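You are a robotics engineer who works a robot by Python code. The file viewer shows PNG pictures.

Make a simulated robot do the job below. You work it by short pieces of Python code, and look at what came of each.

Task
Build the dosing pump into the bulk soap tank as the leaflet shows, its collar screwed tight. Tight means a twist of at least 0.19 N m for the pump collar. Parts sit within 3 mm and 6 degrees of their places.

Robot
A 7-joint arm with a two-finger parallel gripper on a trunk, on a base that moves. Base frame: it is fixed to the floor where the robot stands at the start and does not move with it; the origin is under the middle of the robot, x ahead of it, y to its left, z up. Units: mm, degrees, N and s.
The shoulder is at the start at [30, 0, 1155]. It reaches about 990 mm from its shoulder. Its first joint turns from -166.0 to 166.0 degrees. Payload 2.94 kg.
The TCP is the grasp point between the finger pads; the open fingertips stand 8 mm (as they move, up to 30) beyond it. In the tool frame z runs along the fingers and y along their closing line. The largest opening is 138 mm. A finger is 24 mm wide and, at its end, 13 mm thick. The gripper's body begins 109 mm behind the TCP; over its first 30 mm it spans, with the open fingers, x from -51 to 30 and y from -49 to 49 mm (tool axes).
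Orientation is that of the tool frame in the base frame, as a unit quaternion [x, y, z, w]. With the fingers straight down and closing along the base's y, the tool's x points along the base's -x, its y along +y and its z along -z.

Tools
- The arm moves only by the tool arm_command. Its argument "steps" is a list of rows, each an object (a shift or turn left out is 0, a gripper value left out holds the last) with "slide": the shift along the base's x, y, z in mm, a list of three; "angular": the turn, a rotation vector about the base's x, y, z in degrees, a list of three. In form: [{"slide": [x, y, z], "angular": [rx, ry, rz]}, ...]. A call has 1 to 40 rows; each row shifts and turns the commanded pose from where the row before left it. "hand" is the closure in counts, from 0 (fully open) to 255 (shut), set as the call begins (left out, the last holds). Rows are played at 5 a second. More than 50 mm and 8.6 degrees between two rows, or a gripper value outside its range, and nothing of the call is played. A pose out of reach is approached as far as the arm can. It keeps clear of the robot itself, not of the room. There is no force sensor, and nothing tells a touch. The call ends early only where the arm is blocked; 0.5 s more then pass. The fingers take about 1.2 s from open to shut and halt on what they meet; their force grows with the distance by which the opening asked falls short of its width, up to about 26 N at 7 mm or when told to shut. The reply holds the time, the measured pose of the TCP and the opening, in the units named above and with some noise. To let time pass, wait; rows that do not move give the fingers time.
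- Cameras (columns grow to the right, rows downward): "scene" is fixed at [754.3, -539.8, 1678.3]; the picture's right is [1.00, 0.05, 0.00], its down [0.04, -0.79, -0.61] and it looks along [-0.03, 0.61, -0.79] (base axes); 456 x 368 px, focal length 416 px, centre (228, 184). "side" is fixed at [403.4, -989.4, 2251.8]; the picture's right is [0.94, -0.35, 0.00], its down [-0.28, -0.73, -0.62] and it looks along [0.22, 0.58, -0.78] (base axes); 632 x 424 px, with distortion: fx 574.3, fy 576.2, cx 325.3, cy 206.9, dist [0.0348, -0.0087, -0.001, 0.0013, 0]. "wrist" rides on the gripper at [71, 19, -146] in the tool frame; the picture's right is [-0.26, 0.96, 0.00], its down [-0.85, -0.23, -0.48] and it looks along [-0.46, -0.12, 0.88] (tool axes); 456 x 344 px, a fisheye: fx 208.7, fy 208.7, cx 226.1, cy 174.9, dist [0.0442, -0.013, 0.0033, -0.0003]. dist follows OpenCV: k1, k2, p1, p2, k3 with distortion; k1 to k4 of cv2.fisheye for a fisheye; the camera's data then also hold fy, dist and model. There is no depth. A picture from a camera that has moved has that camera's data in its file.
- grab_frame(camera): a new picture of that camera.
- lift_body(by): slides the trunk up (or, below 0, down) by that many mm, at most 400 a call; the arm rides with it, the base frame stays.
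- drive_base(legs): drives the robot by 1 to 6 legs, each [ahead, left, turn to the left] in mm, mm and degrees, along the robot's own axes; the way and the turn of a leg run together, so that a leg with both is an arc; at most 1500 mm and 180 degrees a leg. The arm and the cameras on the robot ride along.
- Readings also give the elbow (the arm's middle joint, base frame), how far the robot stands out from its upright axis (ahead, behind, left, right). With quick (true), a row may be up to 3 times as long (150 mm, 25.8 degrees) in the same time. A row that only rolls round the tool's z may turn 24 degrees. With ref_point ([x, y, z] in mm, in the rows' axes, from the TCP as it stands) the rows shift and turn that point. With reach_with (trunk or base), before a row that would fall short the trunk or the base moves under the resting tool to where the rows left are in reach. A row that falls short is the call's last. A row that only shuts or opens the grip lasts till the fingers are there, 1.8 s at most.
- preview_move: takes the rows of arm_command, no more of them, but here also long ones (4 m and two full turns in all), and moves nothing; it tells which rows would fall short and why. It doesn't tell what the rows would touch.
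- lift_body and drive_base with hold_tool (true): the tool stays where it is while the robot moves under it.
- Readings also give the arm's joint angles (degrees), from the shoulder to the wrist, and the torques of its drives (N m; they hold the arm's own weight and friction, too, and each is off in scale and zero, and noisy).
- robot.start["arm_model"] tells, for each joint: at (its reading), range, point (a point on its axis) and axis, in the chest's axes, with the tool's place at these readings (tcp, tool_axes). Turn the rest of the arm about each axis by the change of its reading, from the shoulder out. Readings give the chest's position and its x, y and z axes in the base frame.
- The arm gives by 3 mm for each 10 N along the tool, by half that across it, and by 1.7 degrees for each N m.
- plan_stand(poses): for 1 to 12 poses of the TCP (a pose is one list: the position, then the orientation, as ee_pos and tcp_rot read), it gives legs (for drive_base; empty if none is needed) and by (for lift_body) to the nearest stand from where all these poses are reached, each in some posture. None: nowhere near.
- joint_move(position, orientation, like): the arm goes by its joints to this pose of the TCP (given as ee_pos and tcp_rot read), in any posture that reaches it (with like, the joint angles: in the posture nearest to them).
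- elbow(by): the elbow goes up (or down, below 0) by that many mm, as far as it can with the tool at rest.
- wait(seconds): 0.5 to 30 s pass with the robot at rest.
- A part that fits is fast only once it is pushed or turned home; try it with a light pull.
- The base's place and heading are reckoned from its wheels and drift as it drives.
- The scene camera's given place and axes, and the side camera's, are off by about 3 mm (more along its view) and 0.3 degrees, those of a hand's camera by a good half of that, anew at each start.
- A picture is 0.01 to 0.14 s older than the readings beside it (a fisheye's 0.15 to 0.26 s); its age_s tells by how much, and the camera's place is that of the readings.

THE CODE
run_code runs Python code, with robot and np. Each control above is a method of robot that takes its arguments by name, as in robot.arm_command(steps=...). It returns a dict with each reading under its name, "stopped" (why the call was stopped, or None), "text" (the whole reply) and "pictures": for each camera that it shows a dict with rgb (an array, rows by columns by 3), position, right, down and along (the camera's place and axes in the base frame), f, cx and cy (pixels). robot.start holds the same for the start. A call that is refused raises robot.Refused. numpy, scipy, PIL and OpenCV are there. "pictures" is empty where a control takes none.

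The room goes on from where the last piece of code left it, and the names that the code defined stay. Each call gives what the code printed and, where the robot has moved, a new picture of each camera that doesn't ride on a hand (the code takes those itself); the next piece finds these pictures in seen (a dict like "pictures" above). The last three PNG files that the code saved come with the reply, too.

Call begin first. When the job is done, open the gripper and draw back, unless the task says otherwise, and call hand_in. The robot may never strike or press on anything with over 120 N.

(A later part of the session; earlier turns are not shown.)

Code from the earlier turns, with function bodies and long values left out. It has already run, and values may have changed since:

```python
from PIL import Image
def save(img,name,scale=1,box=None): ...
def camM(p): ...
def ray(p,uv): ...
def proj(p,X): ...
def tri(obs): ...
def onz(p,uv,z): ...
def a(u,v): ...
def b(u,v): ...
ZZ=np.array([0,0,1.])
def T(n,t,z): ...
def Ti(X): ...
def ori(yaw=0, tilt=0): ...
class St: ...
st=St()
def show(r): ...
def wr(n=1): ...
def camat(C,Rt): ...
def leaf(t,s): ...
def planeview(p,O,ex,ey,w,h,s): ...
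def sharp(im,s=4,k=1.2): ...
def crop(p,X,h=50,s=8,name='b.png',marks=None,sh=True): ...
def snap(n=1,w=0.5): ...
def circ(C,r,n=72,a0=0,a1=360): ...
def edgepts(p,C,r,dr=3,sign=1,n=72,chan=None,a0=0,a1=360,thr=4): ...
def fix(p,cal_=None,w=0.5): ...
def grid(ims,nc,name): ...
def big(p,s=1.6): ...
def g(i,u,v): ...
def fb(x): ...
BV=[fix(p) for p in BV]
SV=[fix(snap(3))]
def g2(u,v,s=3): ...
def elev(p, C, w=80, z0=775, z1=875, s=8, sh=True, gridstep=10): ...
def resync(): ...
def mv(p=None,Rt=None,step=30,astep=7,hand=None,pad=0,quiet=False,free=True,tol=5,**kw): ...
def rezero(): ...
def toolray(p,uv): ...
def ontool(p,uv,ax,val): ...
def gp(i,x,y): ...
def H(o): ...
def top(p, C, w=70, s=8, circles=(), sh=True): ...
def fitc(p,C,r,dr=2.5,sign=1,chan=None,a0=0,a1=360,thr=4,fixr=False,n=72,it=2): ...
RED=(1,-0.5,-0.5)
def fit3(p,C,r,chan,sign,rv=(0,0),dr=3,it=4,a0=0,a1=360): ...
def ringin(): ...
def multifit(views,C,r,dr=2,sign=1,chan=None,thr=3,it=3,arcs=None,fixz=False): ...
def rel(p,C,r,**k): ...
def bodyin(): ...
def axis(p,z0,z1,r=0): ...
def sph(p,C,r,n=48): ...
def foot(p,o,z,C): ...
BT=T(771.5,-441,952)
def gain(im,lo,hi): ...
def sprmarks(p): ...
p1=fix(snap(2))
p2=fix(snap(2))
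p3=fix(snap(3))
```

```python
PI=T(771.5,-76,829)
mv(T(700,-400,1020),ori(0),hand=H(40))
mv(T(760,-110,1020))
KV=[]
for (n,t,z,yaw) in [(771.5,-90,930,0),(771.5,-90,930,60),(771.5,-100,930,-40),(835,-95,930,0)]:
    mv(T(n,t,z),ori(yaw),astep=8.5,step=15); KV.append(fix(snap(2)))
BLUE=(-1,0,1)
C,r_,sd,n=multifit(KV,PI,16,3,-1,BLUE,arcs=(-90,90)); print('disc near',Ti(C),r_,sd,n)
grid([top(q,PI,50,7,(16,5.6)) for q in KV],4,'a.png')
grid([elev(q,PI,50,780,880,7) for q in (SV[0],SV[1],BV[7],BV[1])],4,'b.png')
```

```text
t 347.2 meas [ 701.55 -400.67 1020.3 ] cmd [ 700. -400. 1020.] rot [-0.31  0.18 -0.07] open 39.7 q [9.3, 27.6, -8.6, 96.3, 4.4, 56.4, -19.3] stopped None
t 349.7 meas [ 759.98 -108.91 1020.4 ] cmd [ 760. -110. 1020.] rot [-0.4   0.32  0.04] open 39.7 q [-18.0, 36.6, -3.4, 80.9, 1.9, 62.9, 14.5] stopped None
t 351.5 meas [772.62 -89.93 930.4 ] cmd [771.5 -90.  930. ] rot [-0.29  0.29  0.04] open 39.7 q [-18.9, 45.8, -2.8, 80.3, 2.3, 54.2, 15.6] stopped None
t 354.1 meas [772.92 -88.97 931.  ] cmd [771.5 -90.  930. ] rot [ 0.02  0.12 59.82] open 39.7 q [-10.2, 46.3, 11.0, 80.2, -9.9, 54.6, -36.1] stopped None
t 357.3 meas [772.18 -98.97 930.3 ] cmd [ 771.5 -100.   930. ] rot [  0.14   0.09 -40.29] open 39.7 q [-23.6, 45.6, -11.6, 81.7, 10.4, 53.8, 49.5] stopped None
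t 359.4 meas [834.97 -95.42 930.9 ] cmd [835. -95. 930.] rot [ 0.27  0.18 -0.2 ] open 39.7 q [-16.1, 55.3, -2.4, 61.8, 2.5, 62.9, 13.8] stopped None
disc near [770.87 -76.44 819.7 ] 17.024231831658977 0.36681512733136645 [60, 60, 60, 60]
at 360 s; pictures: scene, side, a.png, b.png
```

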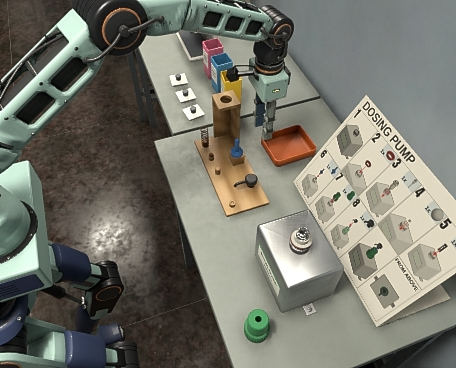

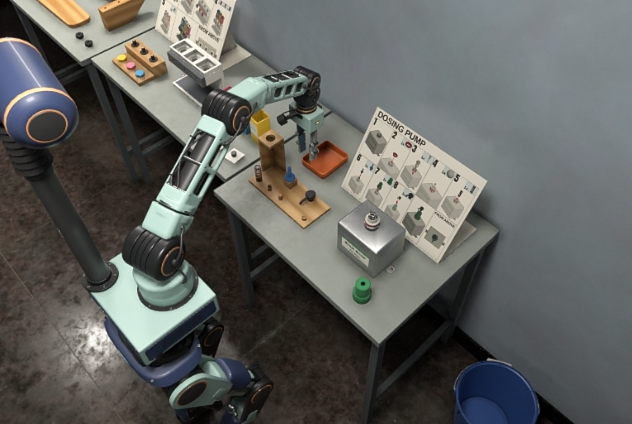

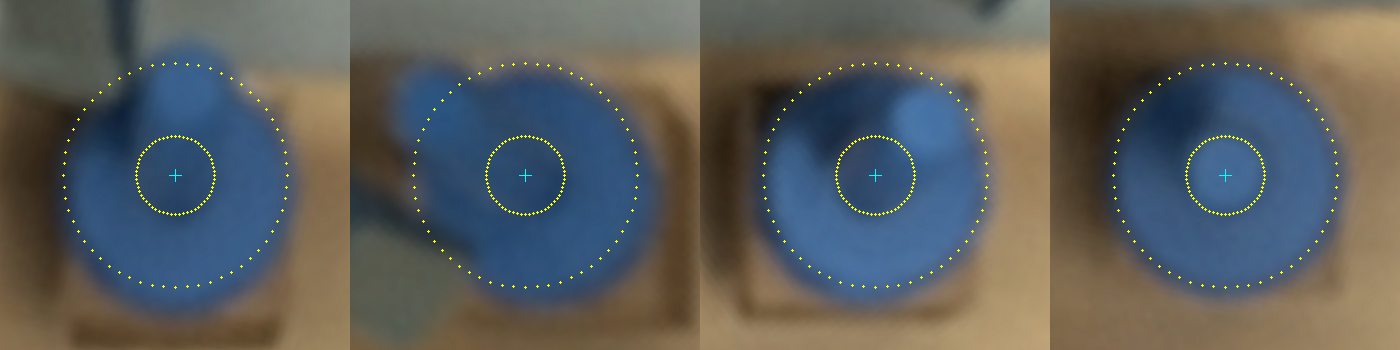

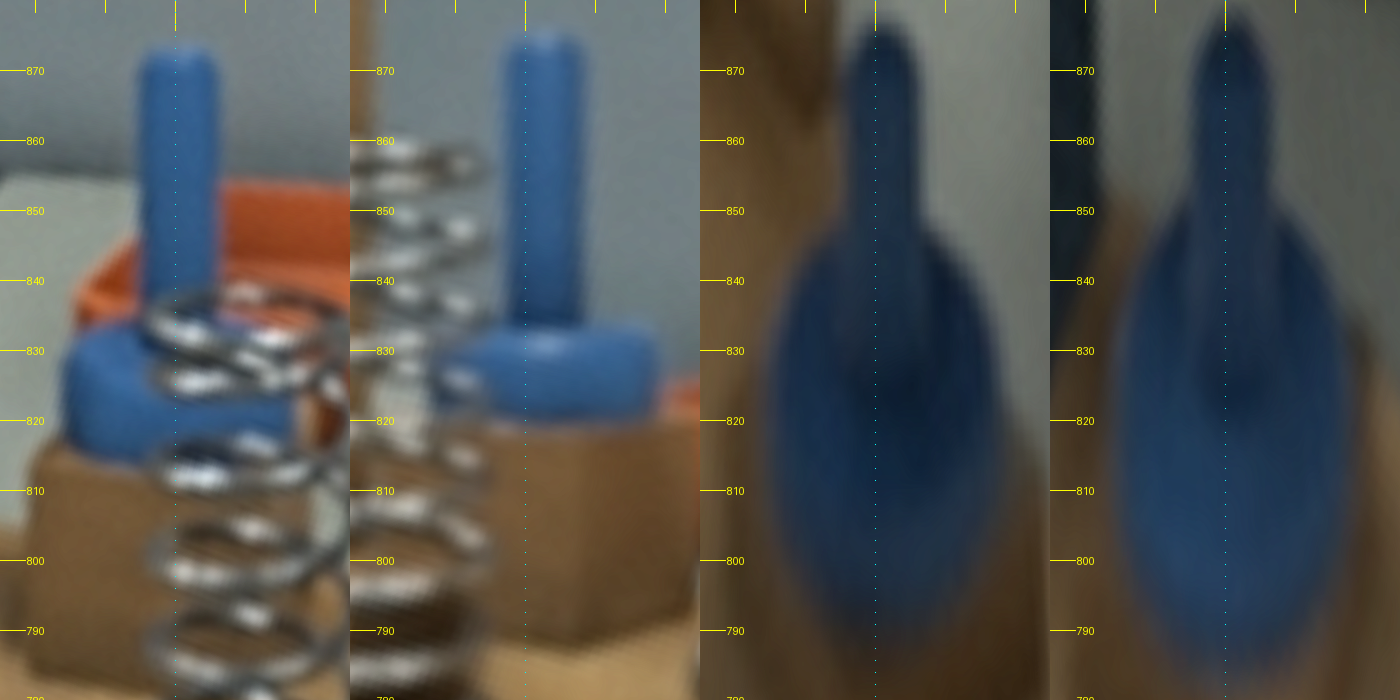

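```python
PI=T(770.9,-76.4,820)
mv(T(771,-100,935),ori(45),hand=H(28),astep=8)
mv(T(770.4,-76.9,925),ori(90),astep=8)
mv(T(770.4,-76.9,908),step=6)
p1=fix(snap(2)); d=rel(p1,PI,17,sign=-1,chan=BLUE,a0=200,a1=320,fixr=True)
mv(np.r_[(st.p+d)[:2],880],step=4)
p2=fix(snap(2)); d=rel(p2,PI,17,sign=-1,chan=BLUE,a0=200,a1=320,fixr=True)
grid([crop(p,p['tp']-ZZ*35,40,8,None,marks=[(circ(np.r_[p['tp'][:2],873],5.7),(255,255,0)),(circ(np.r_[p['tp'][:2],820],17),(255,0,0))]) for p in (p1,p2)],2,'a.png')
```

```text
t 361.5 meas [ 771.6  -100.35  936.1 ] cmd [ 771. -100.  935.] rot [ 0.05 -0.37 44.77] open 28.3 q [-11.3, 44.6, 7.4, 82.2, -6.4, 53.4, -24.3] stopped None
t 363.2 meas [771.87 -76.49 924.3 ] cmd [770.4 -76.9 925. ] rot [-0.1   0.15 90.04] open 28.3 q [-8.4, 47.7, 16.0, 79.7, -14.7, 54.8, -62.0] stopped None
t 364.3 meas [771.11 -77.79 907.7 ] cmd [770.4 -76.9 908. ] rot [-0.05  0.4  89.79] open 28.3 q [-8.5, 49.1, 15.7, 80.2, -15.0, 52.9, -61.7] stopped None
  rel [  1.2    1.25 -87.95] abs [772.04 -76.02 820.  ] r 17.0 sd 0.29 72 open 28.3
t 366.8 meas [771.86 -77.03 881.1 ] cmd [771.6  -75.65 880.  ] rot [-0.2   0.3  89.79] open 28.3 q [-9.0, 52.0, 15.1, 79.7, -15.7, 50.4, -61.2] stopped None
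  rel [ -1.29  -0.21 -60.5 ] abs [770.51 -76.52 820.  ] r 17.0 sd 0.18 72 open 28.3
at 367 s; pictures: scene, side, a.png
```

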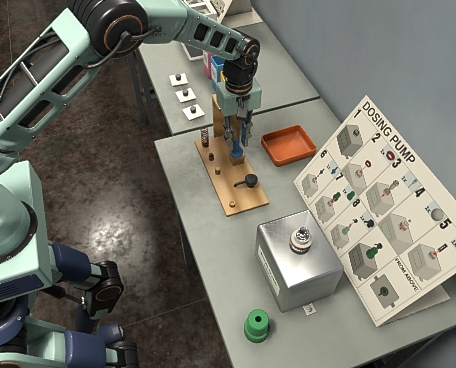

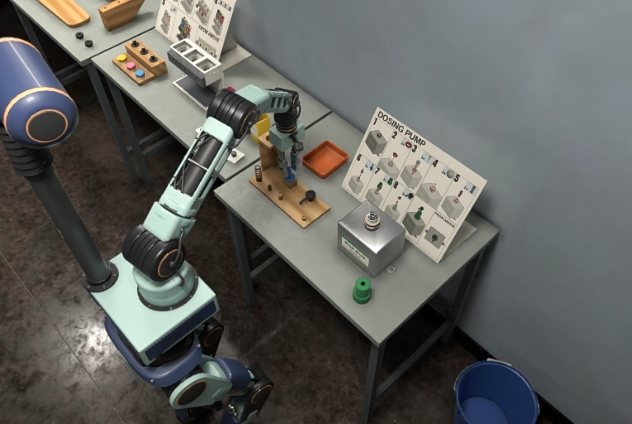

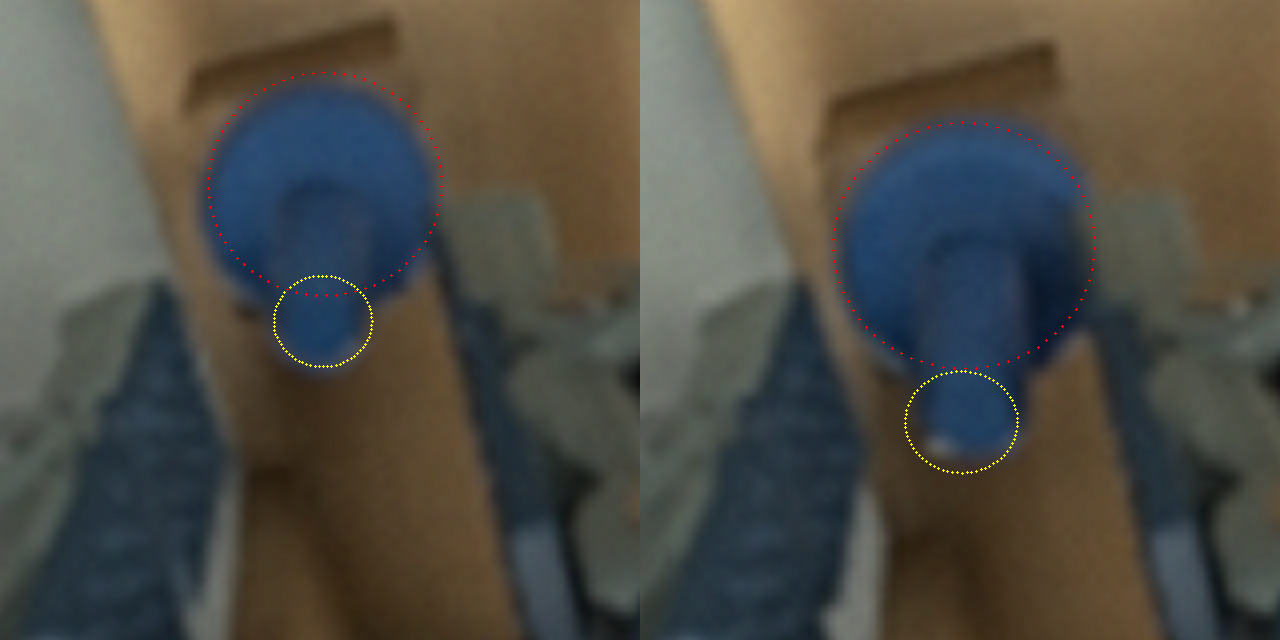

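```python
mv(T(770.4,-76.2,879),step=2)
mv(hand=H(8),pad=4)
p1=fix(snap(2)); rel(p1,p1['tp']-ZZ*60,17,sign=-1,chan=BLUE,a0=200,a1=320,fixr=True)
mv(st.p+ZZ*45,step=4)
p2=fix(snap(2)); rel(p2,p2['tp']-ZZ*60,17,sign=-1,chan=BLUE,a0=200,a1=320,fixr=True)
grid([crop(p,p['tp']-ZZ*35,40,8,None,marks=[(circ(p['tp']-ZZ*7,5.7),(255,255,0)),(circ(p['tp']-ZZ*60,17),(255,0,0))]) for p in (p1,p2)],2,'a.png')
mv(T(740,-200,1070),ori(0),step=9,astep=5)
sc=robot.grab_frame(camera='scene')['pictures']['scene']; sd_=robot.grab_frame(camera='side')['pictures']['side']
grid([crop(x,st.p-ZZ*50,35,9,None) for x in (sc,sd_)],2,'b.png')
```

```text
t 367.8 meas [770.31 -76.59 879.8 ] cmd [770.4 -76.2 879. ] rot [-0.2   0.3  89.79] open 28.3 q [-9.0, 52.0, 15.0, 80.2, -15.7, 50.1, -61.2] stopped None
t 369.3 meas [770.36 -76.72 879.7 ] cmd [770.4 -76.2 879. ] rot [-0.2   0.3  89.79] open 12.2 q [-9.0, 52.0, 15.0, 80.2, -15.7, 50.1, -61.2] stopped None
  rel [  0.25   0.71 -60.  ] abs [770.63 -75.75 819.35] r 17.0 sd 0.19 72 open 12.2
t 372.6 meas [772.32 -76.46 925.3 ] cmd [770.4 -76.2 924. ] rot [-0.2   0.3  89.79] open 12.2 q [-8.4, 47.8, 16.1, 79.6, -14.7, 54.8, -61.9] stopped None
  rel [ -0.24   0.46 -60.  ] abs [771.12 -75.87 864.75] r 17.0 sd 0.64 72 open 12.2
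t 378.0 meas [ 741.53 -199.76 1070.5 ] cmd [ 740. -200. 1070.] rot [ 0.   0.  -0.2] open 12.2 q [-8.8, 27.8, -3.1, 86.9, 1.6, 65.4, 5.8] stopped None
at 378 s; pictures: scene, side, a.png, b.png
```

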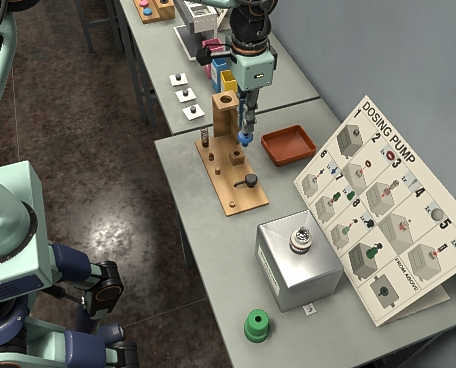

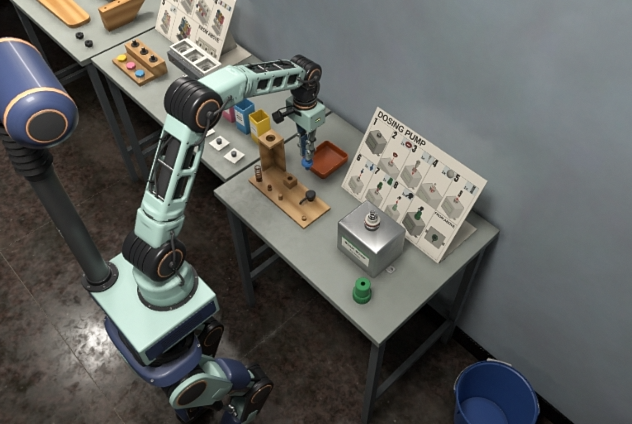

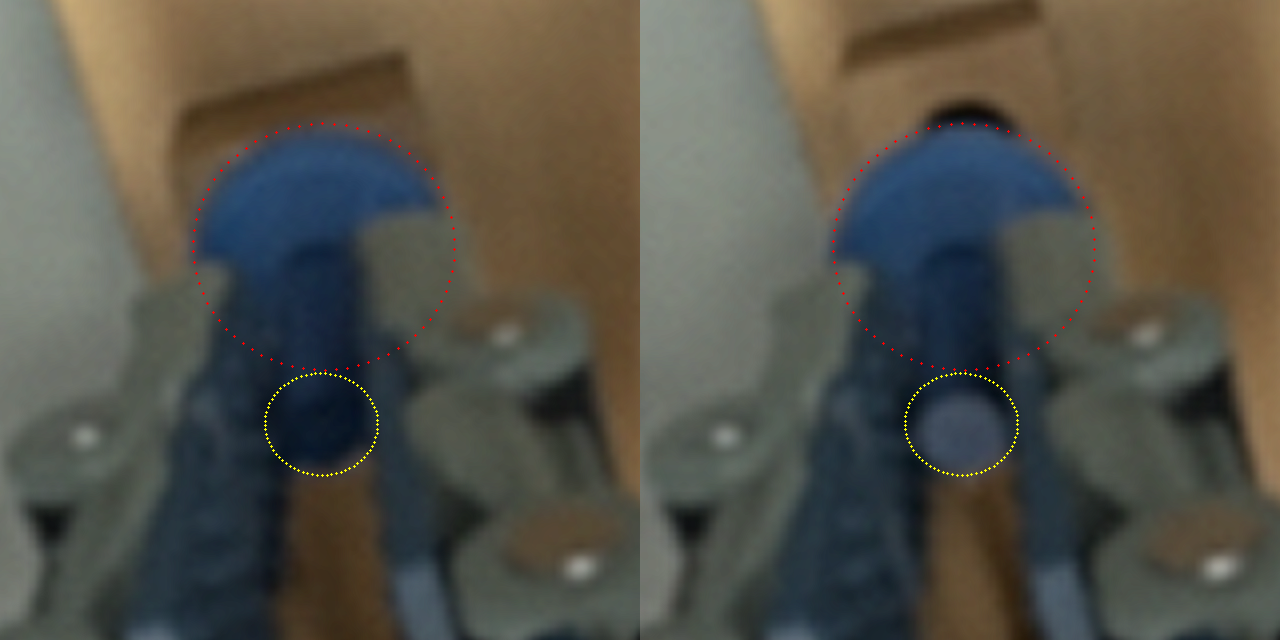

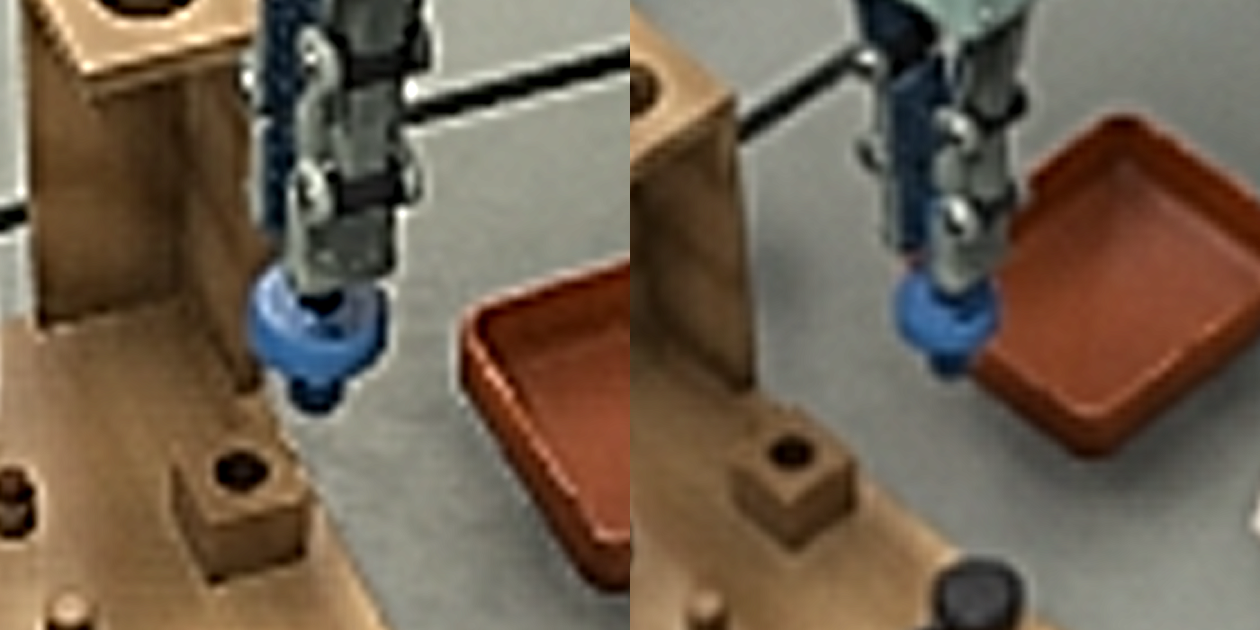

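```python
mv(T(835,-459,1070),step=12)
mv(T(841,-460,1020),step=8)
p1=fix(snap(4))
ST=T(771.7,-441.1,970)
rel(p1,BT-ZZ*11.3,22,dr=2,sign=-1,chan=(-1,0,1))
grid([top(p1,ST,50,12,(8.3,10.5)),top(p1,BT,50,12,(12.2,15))],2,'a.png')
```

```text
t 383.0 meas [ 835.12 -459.42 1069.6 ] cmd [ 835. -459. 1070.] rot [ 0.13  0.09 -0.31] open 12.2 q [15.5, 50.8, -5.2, 47.3, 4.1, 82.2, -19.2] stopped None
t 384.9 meas [ 841.39 -459.99 1020.  ] cmd [ 841. -460. 1020.] rot [ 0.02  0.11 -0.31] open 12.2 q [15.4, 53.6, -5.0, 50.2, 4.1, 76.5, -19.2] stopped None
Traceback (most recent call last):
  File "code37", line 6, in rel
    Cc,r_,sd,n=fitc(p,C,r,**k); d=Ti(Cc-p['tp']); print('  rel',d,'abs',Ti(Cc),'r',round(r_,2),'sd',round(sd,2),n,'open',p['open']); return Cc-p['tp']
               ~~~~^^^^^^^^^^^
  File "code22", line 17, in fitc
    e=edgepts(p,C,r,dr,sign,n,chan,a0,a1,thr); Y=onz(p,e,C[2])
                                                 ~~~^^^^^^^^^^
  File "code2", line 42, in onz
    d=ray(p,uv)
  File "code2", line 21, in ray
    return d if len(d)>1 else d[0]
                              ~^^^
IndexError: index 0 is out of bounds for axis 0 with size 0
at 385 s; pictures: scene, side
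```

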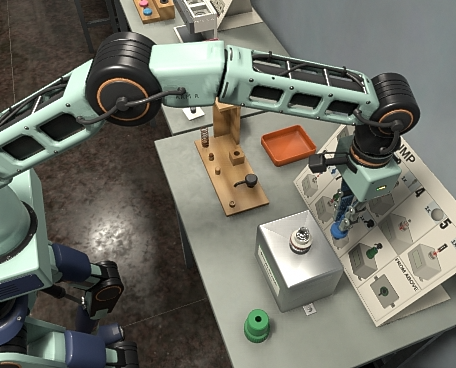

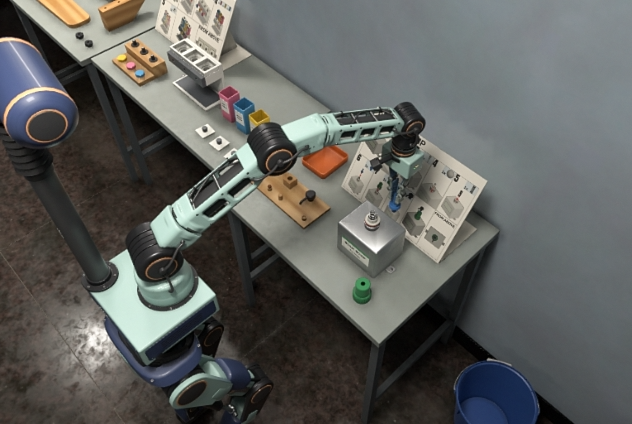

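```python
grid([top(p1,ST,50,12,(8.3,10.5)),top(p1,BT,50,12,(12.2,15))],2,'a.png')
```

```text
at 385 s; pictures: a.png
```

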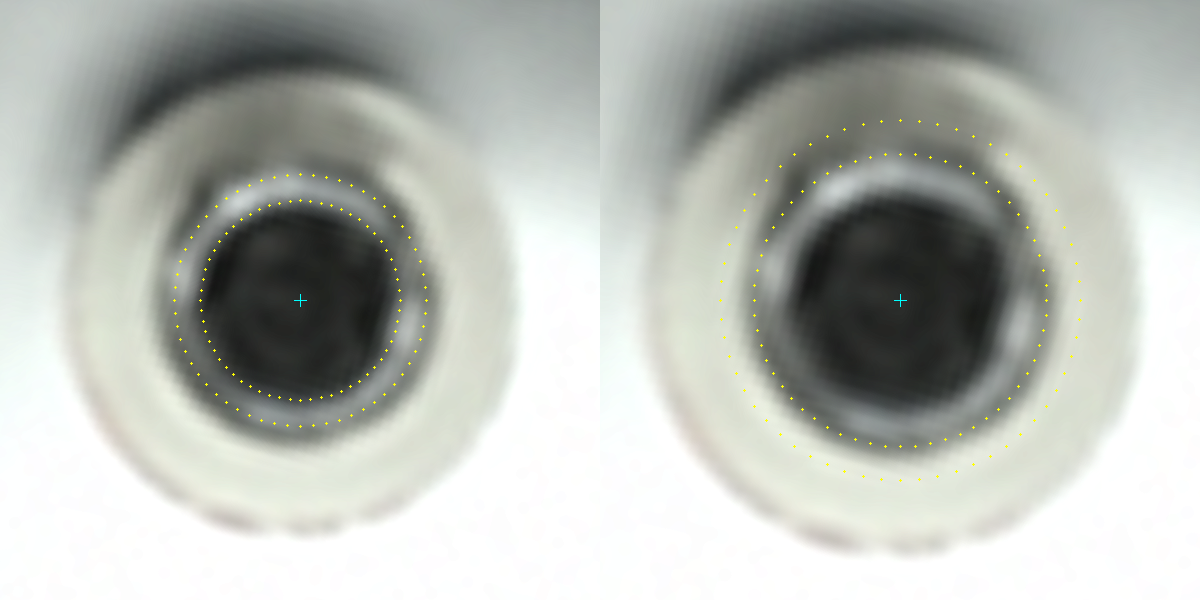

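```python
mv(T(835,-459,1080),step=10)
mv(T(771.2,-441,1080),step=10)
mv(T(771.2,-441,1064),step=4)
p1=fix(snap(3))
rel(p1,p1['tp']-ZZ*59,17,sign=-1,chan=BLUE,a0=110,a1=220,fixr=True)
def nm(p): 
    c=p['tp'][:2]; return [(circ(np.r_[c,940.7],22),(255,0,0)),(circ(np.r_[c,915],21),(0,255,0)),(circ(np.r_[c,952],12.2),(255,0,0)),(circ(p['tp']-ZZ*59,17),(255,255,0))]
crop(p1,p1['tp']-ZZ*85,35,12,'a.png',marks=nm(p1));
save(robot.grab_frame(camera='scene')['pictures']['scene']['rgb'],'b.png',12,(275,190,340,265))
```

```text
t 387.1 meas [ 835.73 -459.78 1080.7 ] cmd [ 835. -459. 1080.] rot [ 0.    0.   -0.31] open 12.2 q [15.7, 50.7, -5.1, 45.7, 3.9, 83.8, -19.1] stopped None
t 389.0 meas [ 773.23 -443.06 1080.7 ] cmd [ 771.2 -441.  1080. ] rot [ 0.    0.   -0.31] open 12.2 q [14.7, 36.5, -5.3, 70.9, 3.3, 72.6, -19.8] stopped None
t 390.2 meas [ 772.49 -442.75 1063.8 ] cmd [ 771.2 -441.  1064. ] rot [ 0.02  0.11 -0.31] open 12.2 q [14.8, 37.4, -5.3, 72.3, 3.3, 70.6, -19.9] stopped None
  rel [  0.6   -0.44 -59.  ] abs [ 772.44 -442.31 1004.85] r 17.0 sd 0.28 72 open 12.2
a.png origin 190 100 scale 12
at 391 s; pictures: scene, side, a.png, b.png
```

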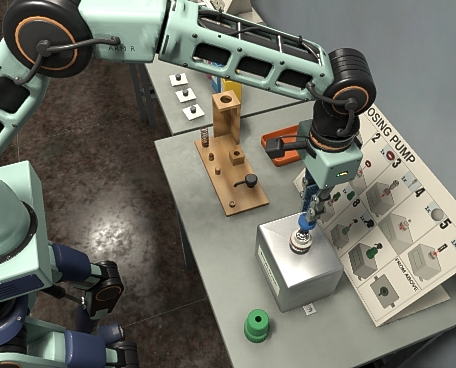

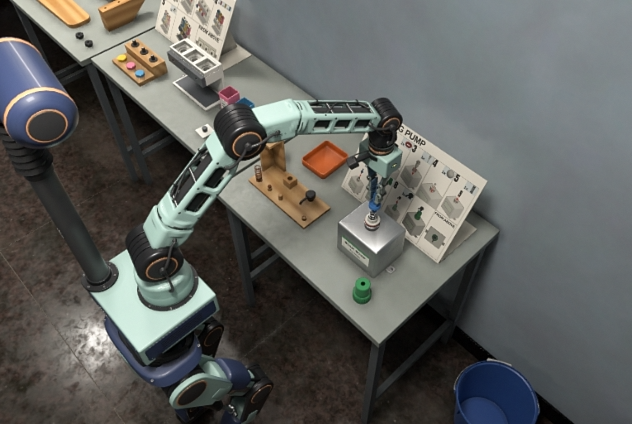

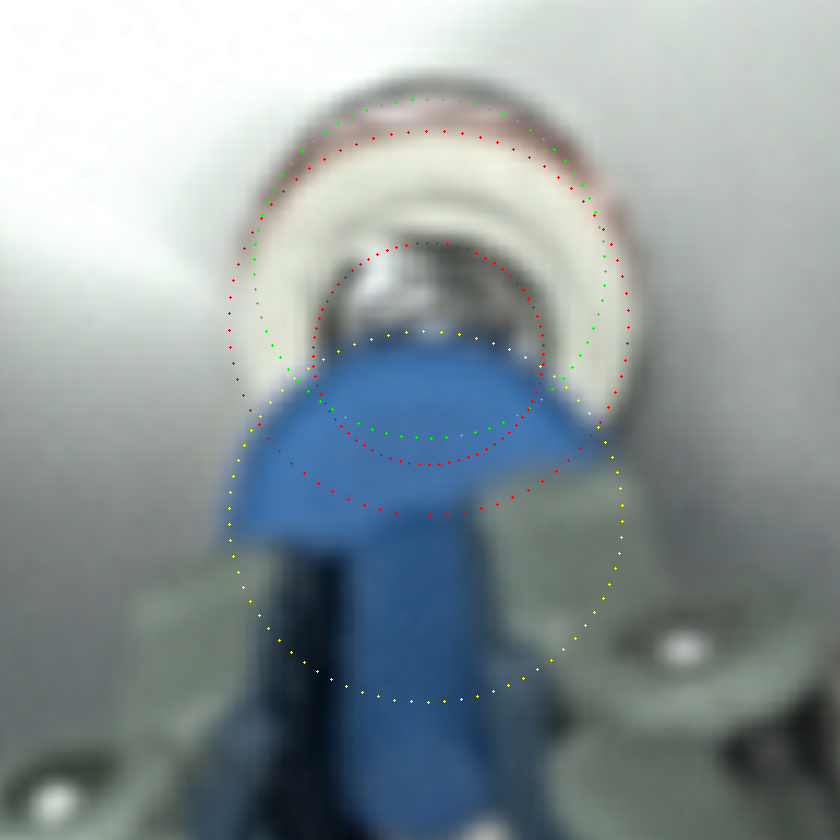

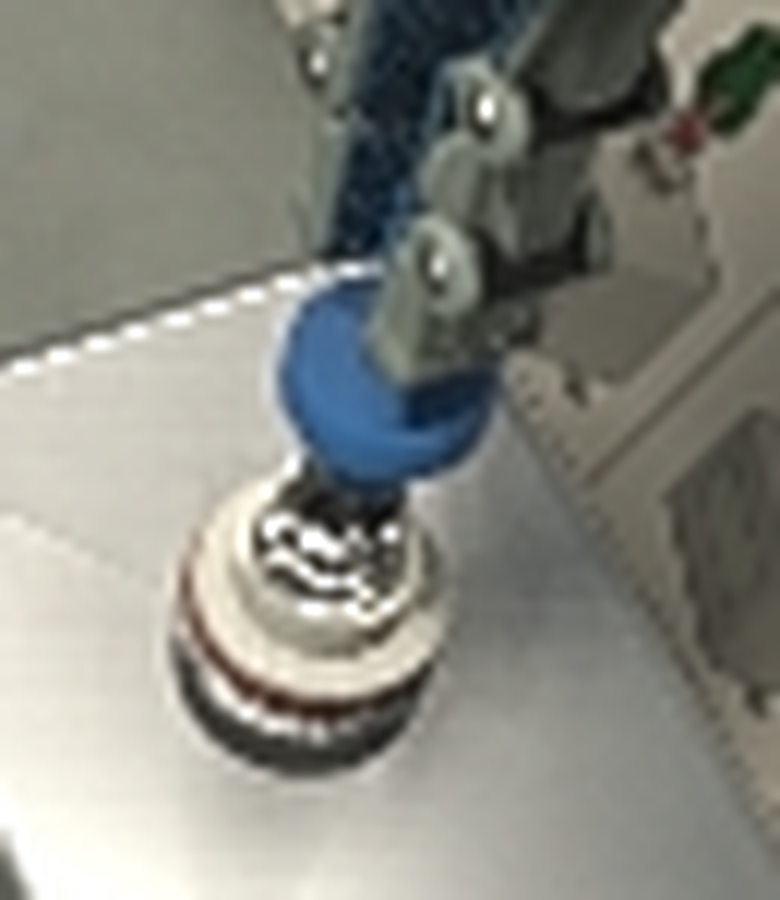

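```python
mv(T(770.3,-439.9,1057),step=2)
p1=fix(snap(2))
mv(T(770.3,-439.9,1043),step=2,free=False)
p2=fix(snap(2))
rel(p2,p2['tp']-ZZ*59,17,sign=-1,chan=BLUE,a0=110,a1=220,fixr=True)
grid([crop(p,p['tp']-ZZ*75,32,10,None,marks=nm(p)) for p in (p1,p2)],2,'a.png')
sc=robot.grab_frame(camera='scene')['pictures']['scene']; sd_=robot.grab_frame(camera='side')['pictures']['side']
grid([crop(x,T(768,-441,975),28,11,None) for x in (sc,sd_)],2,'b.png')
```

```text
t 391.9 meas [ 772.94 -442.18 1056.6 ] cmd [ 770.3 -439.9 1057. ] rot [ 0.02  0.11 -0.31] open 12.2 q [14.6, 37.5, -5.2, 73.2, 3.4, 69.5, -19.7] stopped None
t 394.2 meas [ 773.6  -440.61 1043.2 ] cmd [ 770.3 -439.9 1043. ] rot [ 0.02  0.11 -0.31] open 12.2 q [14.6, 38.2, -5.1, 74.4, 3.4, 67.6, -19.7] stopped None
  rel [  0.79  -0.28 -59.  ] abs [ 772.74 -440.53  984.25] r 17.0 sd 0.33 72 open 12.2
at 395 s; pictures: scene, side, a.png, b.png
```

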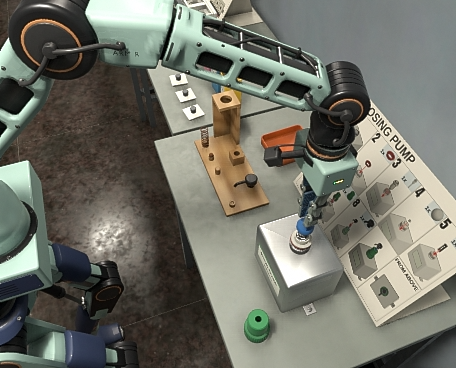

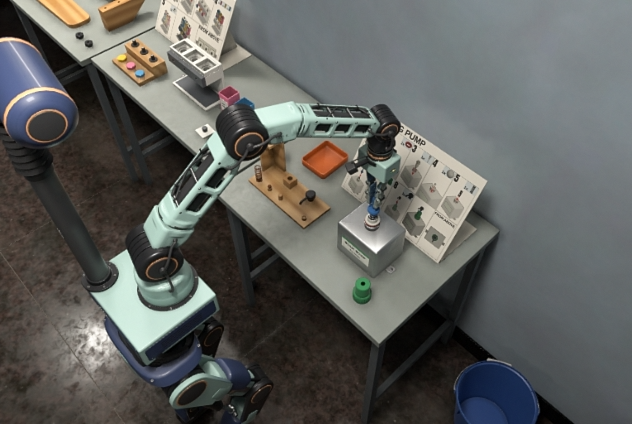

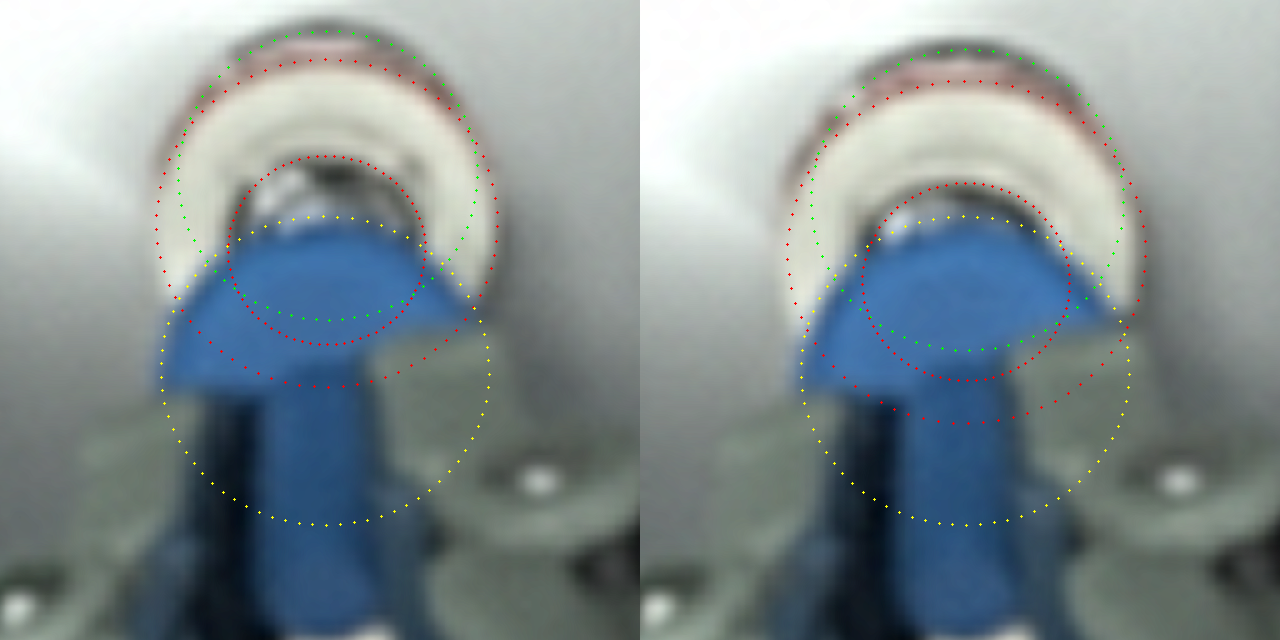

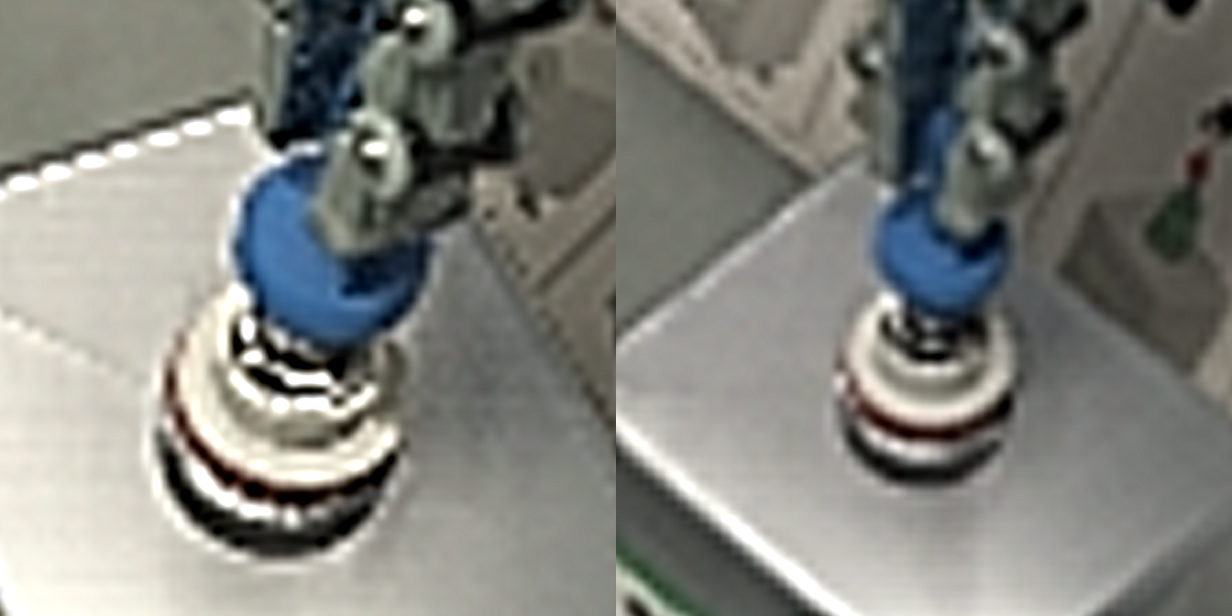

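```python
def fixed(cam,n=4):
    ps=[robot.grab_frame(camera=cam)['pictures'][cam] for i in range(n)]
    p=dict(ps[0]); p['rgb']=np.mean([x['rgb'] for x in ps],0).round().astype(np.uint8); return p
s1=fixed('scene',2)
mv(T(770.2,-440.3,1036),step=2,free=False); robot.wait(seconds=.5)
s2=fixed('scene',2)
mv(T(770.2,-440.3,1029.5),step=2,free=False)
p2=fix(snap(2))
rel(p2,p2['tp']-ZZ*59,17,sign=-1,chan=BLUE,a0=110,a1=220,fixr=True)
s3=fixed('scene',2)
grid([crop(x,T(768,-441,965),20,11,None) for x in (s1,s2,s3)],3,'b.png')
crop(p2,p2['tp']-ZZ*60,32,10,'a.png',marks=nm(p2));
```

```text
t 395.7 meas [ 772.25 -440.48 1036.1 ] cmd [ 770.2 -440.3 1036. ] rot [ 0.02  0.11 -0.31] open 12.2 q [14.6, 38.6, -5.1, 74.9, 3.4, 66.7, -19.8] stopped None
t 397.3 meas [ 772.77 -441.56 1032.7 ] cmd [ 770.2 -440.3 1029.5] rot [ 0.    0.   -0.31] open 12.2 q [14.7, 38.7, -5.1, 75.4, 3.5, 66.0, -19.9] stopped None
  rel [  0.82  -0.34 -59.  ] abs [ 772.32 -441.23  972.1 ] r 17.0 sd 0.32 72 open 12.2
a.png origin 193 111 scale 10
at 398 s; pictures: scene, side, b.png, a.png
```

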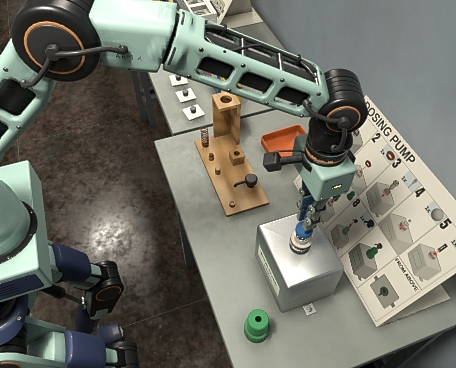

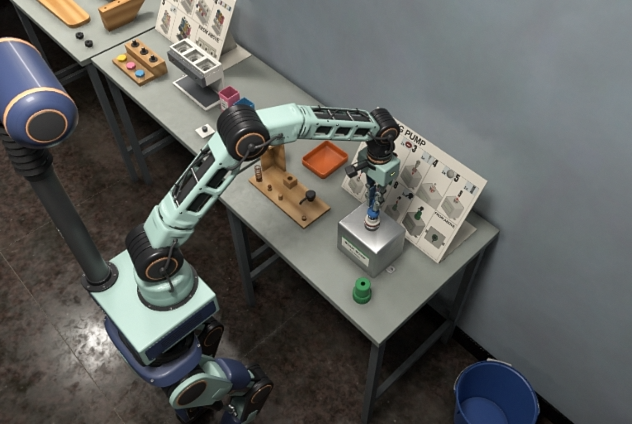

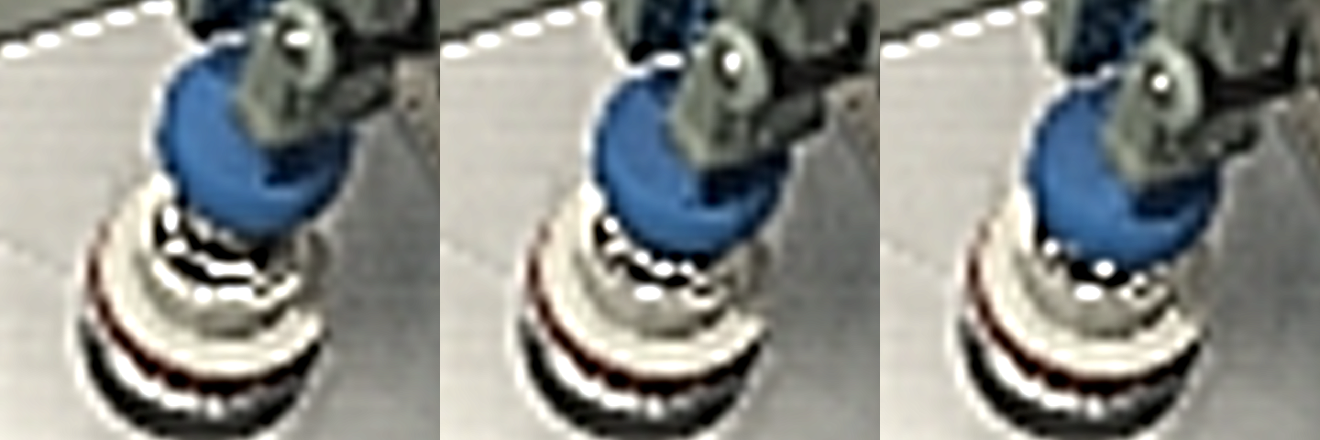

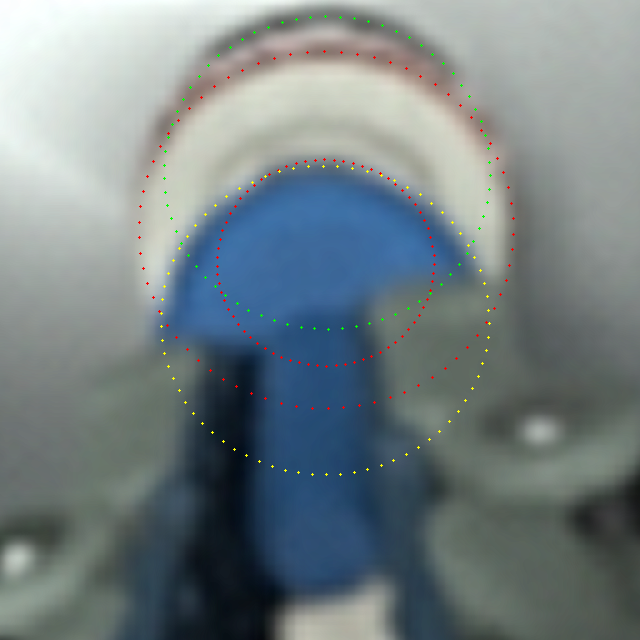

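```python
def tq(n=4):
    rs=[robot.wait(seconds=0.5) for i in range(n)]
    return np.mean([x['joint torques'] for x in rs],0),np.std([x['joint torques'] for x in rs],0)[[1,3]],Ti(rs[-1]['ee_pos'])
print(1029.5,*tq())
for z in (1034,1040,1048,1044,1040,1036,1033,1030,1027):
    mv(T(770.2,-440.3,z),step=2,free=False,quiet=True); print(z,*tq())
```

```text
1029.5 [  0.06 -22.22  -0.2   -6.8   -0.04   0.05  -0.02] [0.13 0.07] [ 772.72 -441.43 1032.7 ]
1034 [ -0.1  -24.22  -0.36  -7.54  -0.05  -0.01  -0.03] [0.3  0.17] [ 771.41 -440.67 1033.7 ]
1040 [  0.05 -24.13  -0.36  -7.48  -0.06  -0.03  -0.04] [0.12 0.23] [ 770.94 -440.25 1040.7 ]
1048 [  0.14 -24.09  -0.31  -7.67  -0.05  -0.03  -0.03] [0.22 0.28] [ 770.96 -440.7  1047.6 ]
1044 [  0.01 -24.23  -0.22  -7.48  -0.04  -0.03  -0.03] [0.12 0.28] [ 770.06 -440.53 1043.7 ]
1040 [ -0.01 -24.08  -0.37  -7.7   -0.04  -0.03  -0.03] [0.1  0.04] [ 771.19 -440.68 1039.4 ]
1036 [  0.04 -24.23  -0.21  -7.61  -0.06  -0.03  -0.02] [0.11 0.07] [ 770.52 -440.72 1035.  ]
1033 [  0.14 -24.05  -0.34  -7.51  -0.06  -0.04  -0.03] [0.09 0.09] [ 771.18 -441.22 1032.8 ]
1030 [ -0.   -22.06  -0.3   -6.68  -0.02  -0.05  -0.06] [0.12 0.18] [ 771.4  -440.44 1030.7 ]
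1027 [  0.17 -19.16  -0.21  -5.4   -0.06  -0.17  -0.02] [0.19 0.19] [ 771.49 -440.48 1030.7 ]
at 425 s; pictures: scene, side
```

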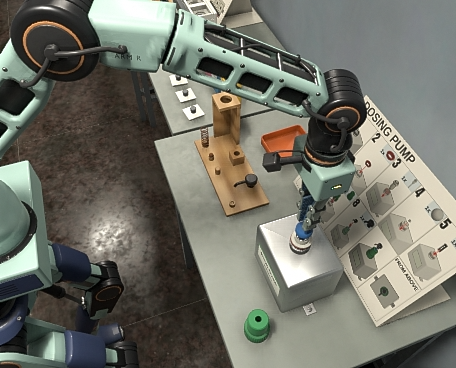

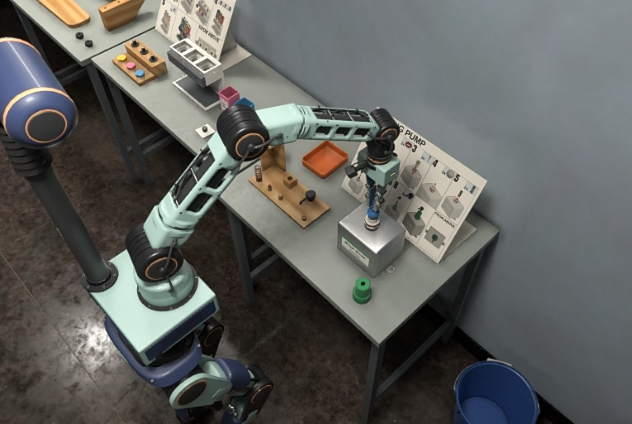

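```python
mv(T(770.4,-440.5,1032),step=2,free=False)
mv(hand=H(30),pad=4,free=False)
mv(T(771,-440.7,1085),step=6)
mv(hand=H(70),quiet=True)
KV=[]
for (n,t,z,yaw) in [(771.3,-441,1075,0),(771.3,-441,1075,-70),(771.3,-441,1075,70),(842,-460,1075,0)]:
    mv(T(n,t,z),ori(yaw),astep=8.5,step=15); KV.append(fix(snap(2)))
PD=T(771.5,-441,973)
C,r_,sd,n=multifit(KV,PD,17,3,-1,BLUE,arcs=(-80,80)); print('disc near',Ti(C),r_,sd,n)
grid([crop(q,PD+ZZ*20,32,5.5,None,marks=[(circ(PD,17),(255,255,0)),(circ(PD+ZZ*53,5.7),(255,0,0)),(circ(PD-ZZ*32.3,22),(255,0,0))]) for q in KV],4,'a.png')
```

```text
t 425.9 meas [ 771.49 -440.48 1030.8 ] cmd [ 770.4 -440.5 1032. ] rot [ 0.02  0.11 -0.2 ] open 12.2 q [14.7, 38.7, -5.1, 75.5, 3.4, 66.0, -19.9] stopped None
t 427.3 meas [ 771.45 -440.57 1030.8 ] cmd [ 770.4 -440.5 1032. ] rot [ 0.02  0.11 -0.2 ] open 30.0 q [14.7, 38.7, -5.1, 75.4, 3.4, 66.1, -19.9] stopped None
t 429.5 meas [ 770.69 -441.34 1085.9 ] cmd [ 771.  -440.7 1085. ] rot [ 0.   0.  -0.2] open 30.0 q [14.8, 36.2, -5.2, 70.7, 3.1, 73.2, -19.6] stopped None
t 430.9 meas [ 772.15 -441.74 1075.8 ] cmd [ 771.3 -441.  1075. ] rot [ 0.   0.  -0.2] open 69.9 q [14.8, 36.8, -5.1, 71.4, 3.2, 72.0, -19.7] stopped None
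t 433.5 meas [ 772.05 -441.48 1076.  ] cmd [ 771.3 -441.  1075. ] rot [  0.12  -0.02 -70.34] open 69.9 q [6.4, 37.8, -19.2, 71.4, 12.3, 72.8, 44.9] stopped None
t 437.8 meas [ 772.38 -441.72 1075.9 ] cmd [ 771.3 -441.  1075. ] rot [-0.14 -0.1  69.95] open 69.9 q [23.8, 36.9, 9.8, 71.5, -6.2, 72.0, -83.9] stopped None
t 440.5 meas [ 842.62 -458.88 1074.5 ] cmd [ 842. -460. 1075.] rot [ 0.29  0.29 -0.07] open 69.9 q [16.2, 52.9, -3.7, 42.6, 3.0, 84.9, -18.5] stopped None
disc near [ 771.39 -441.1   973.21] 16.543552857076094 0.3984838591401071 [60, 60, 60, 60]
at 441 s; pictures: scene, side, a.png
```

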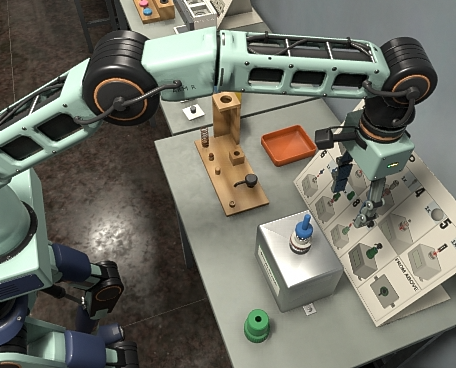

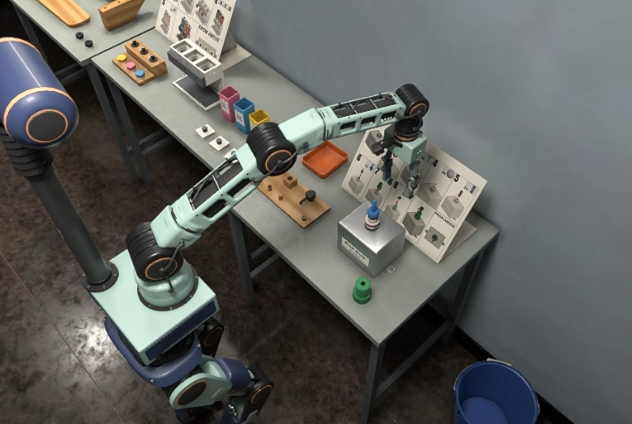

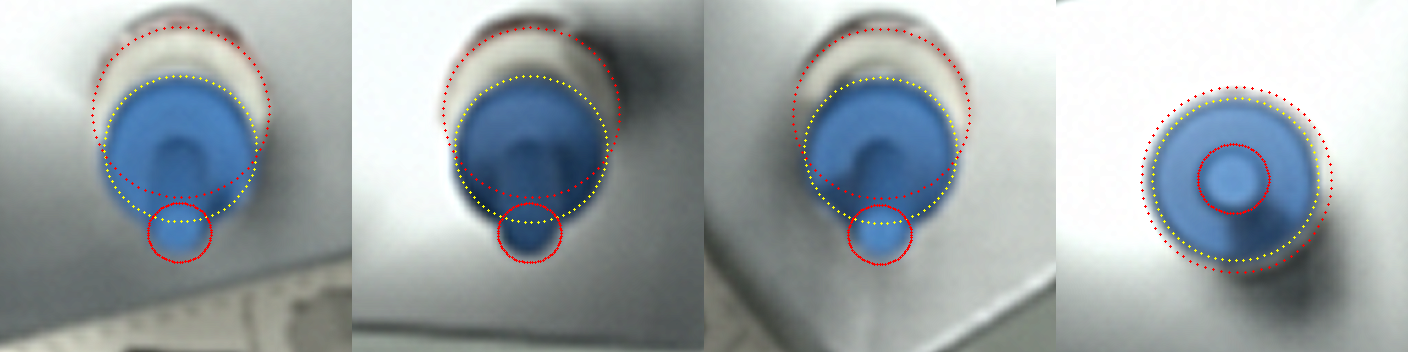

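```python
mv(T(842,-460,1090),ori(0),hand=H(90))
mv(T(800,-560,1090))
mv(T(648,-535,1060))
CO=T(647,-532,852)
KV=[]
for (n,t,z,yaw) in [(648,-532,960,0),(648,-532,915,0),(648,-532,960,45),(648,-532,960,-45),(715,-555,975,0)]:
    mv(T(n,t,z),ori(yaw),astep=8.5,step=15); KV.append(fix(snap(2)))
grid([top(q,CO,70,4,(7,21)) for q in KV],5,'a.png')
SV[2]=fix(SV[2],w=1)
Image.fromarray(elev(SV[2],CO,90,760,875,7)).save('b.png')
```

```text
t 441.8 meas [ 843.91 -459.42 1089.7 ] cmd [ 842. -460. 1090.] rot [0.25 0.07 0.04] open 90.2 q [16.3, 53.4, -3.6, 39.1, 3.0, 87.7, -18.6] stopped None
t 443.6 meas [ 801.78 -562.99 1091.9 ] cmd [ 800. -560. 1090.] rot [0.25 0.07 0.04] open 90.2 q [25.8, 53.2, -3.9, 39.3, 3.2, 87.8, -28.3] stopped None
t 445.8 meas [ 650.8  -536.63 1059.9 ] cmd [ 648. -535. 1060.] rot [0.25 0.07 0.04] open 90.2 q [26.7, 26.1, -7.4, 91.7, 3.7, 62.6, -35.0] stopped None
t 447.7 meas [ 647.7  -532.39  959.3 ] cmd [ 648. -532.  960.] rot [0.27 0.18 0.04] open 90.2 q [27.1, 33.4, -6.5, 98.2, 4.8, 48.9, -35.8] stopped None
t 449.2 meas [ 647.98 -532.51  915.7 ] cmd [ 648. -532.  915.] rot [0.27 0.18 0.04] open 90.2 q [27.6, 38.0, -6.0, 99.0, 5.4, 43.5, -36.2] stopped None
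t 451.3 meas [ 648.06 -533.09  960.4 ] cmd [ 648. -532.  960.] rot [-0.12  0.02 45.18] open 90.2 q [35.7, 33.3, 4.9, 98.1, -3.7, 48.7, -74.4] stopped None
t 454.3 meas [ 650.56 -533.59  960.3 ] cmd [ 648. -532.  960.] rot [  0.     0.   -45.17] open 90.2 q [20.1, 34.2, -15.9, 98.1, 11.8, 49.3, 4.3] stopped None
t 456.4 meas [ 717.81 -557.09  975.8 ] cmd [ 715. -555.  975.] rot [-0.09  0.13  0.27] open 90.2 q [27.2, 41.9, -5.0, 79.4, 3.8, 58.9, -33.2] stopped None
at 457 s; pictures: scene, side, a.png, b.png
```

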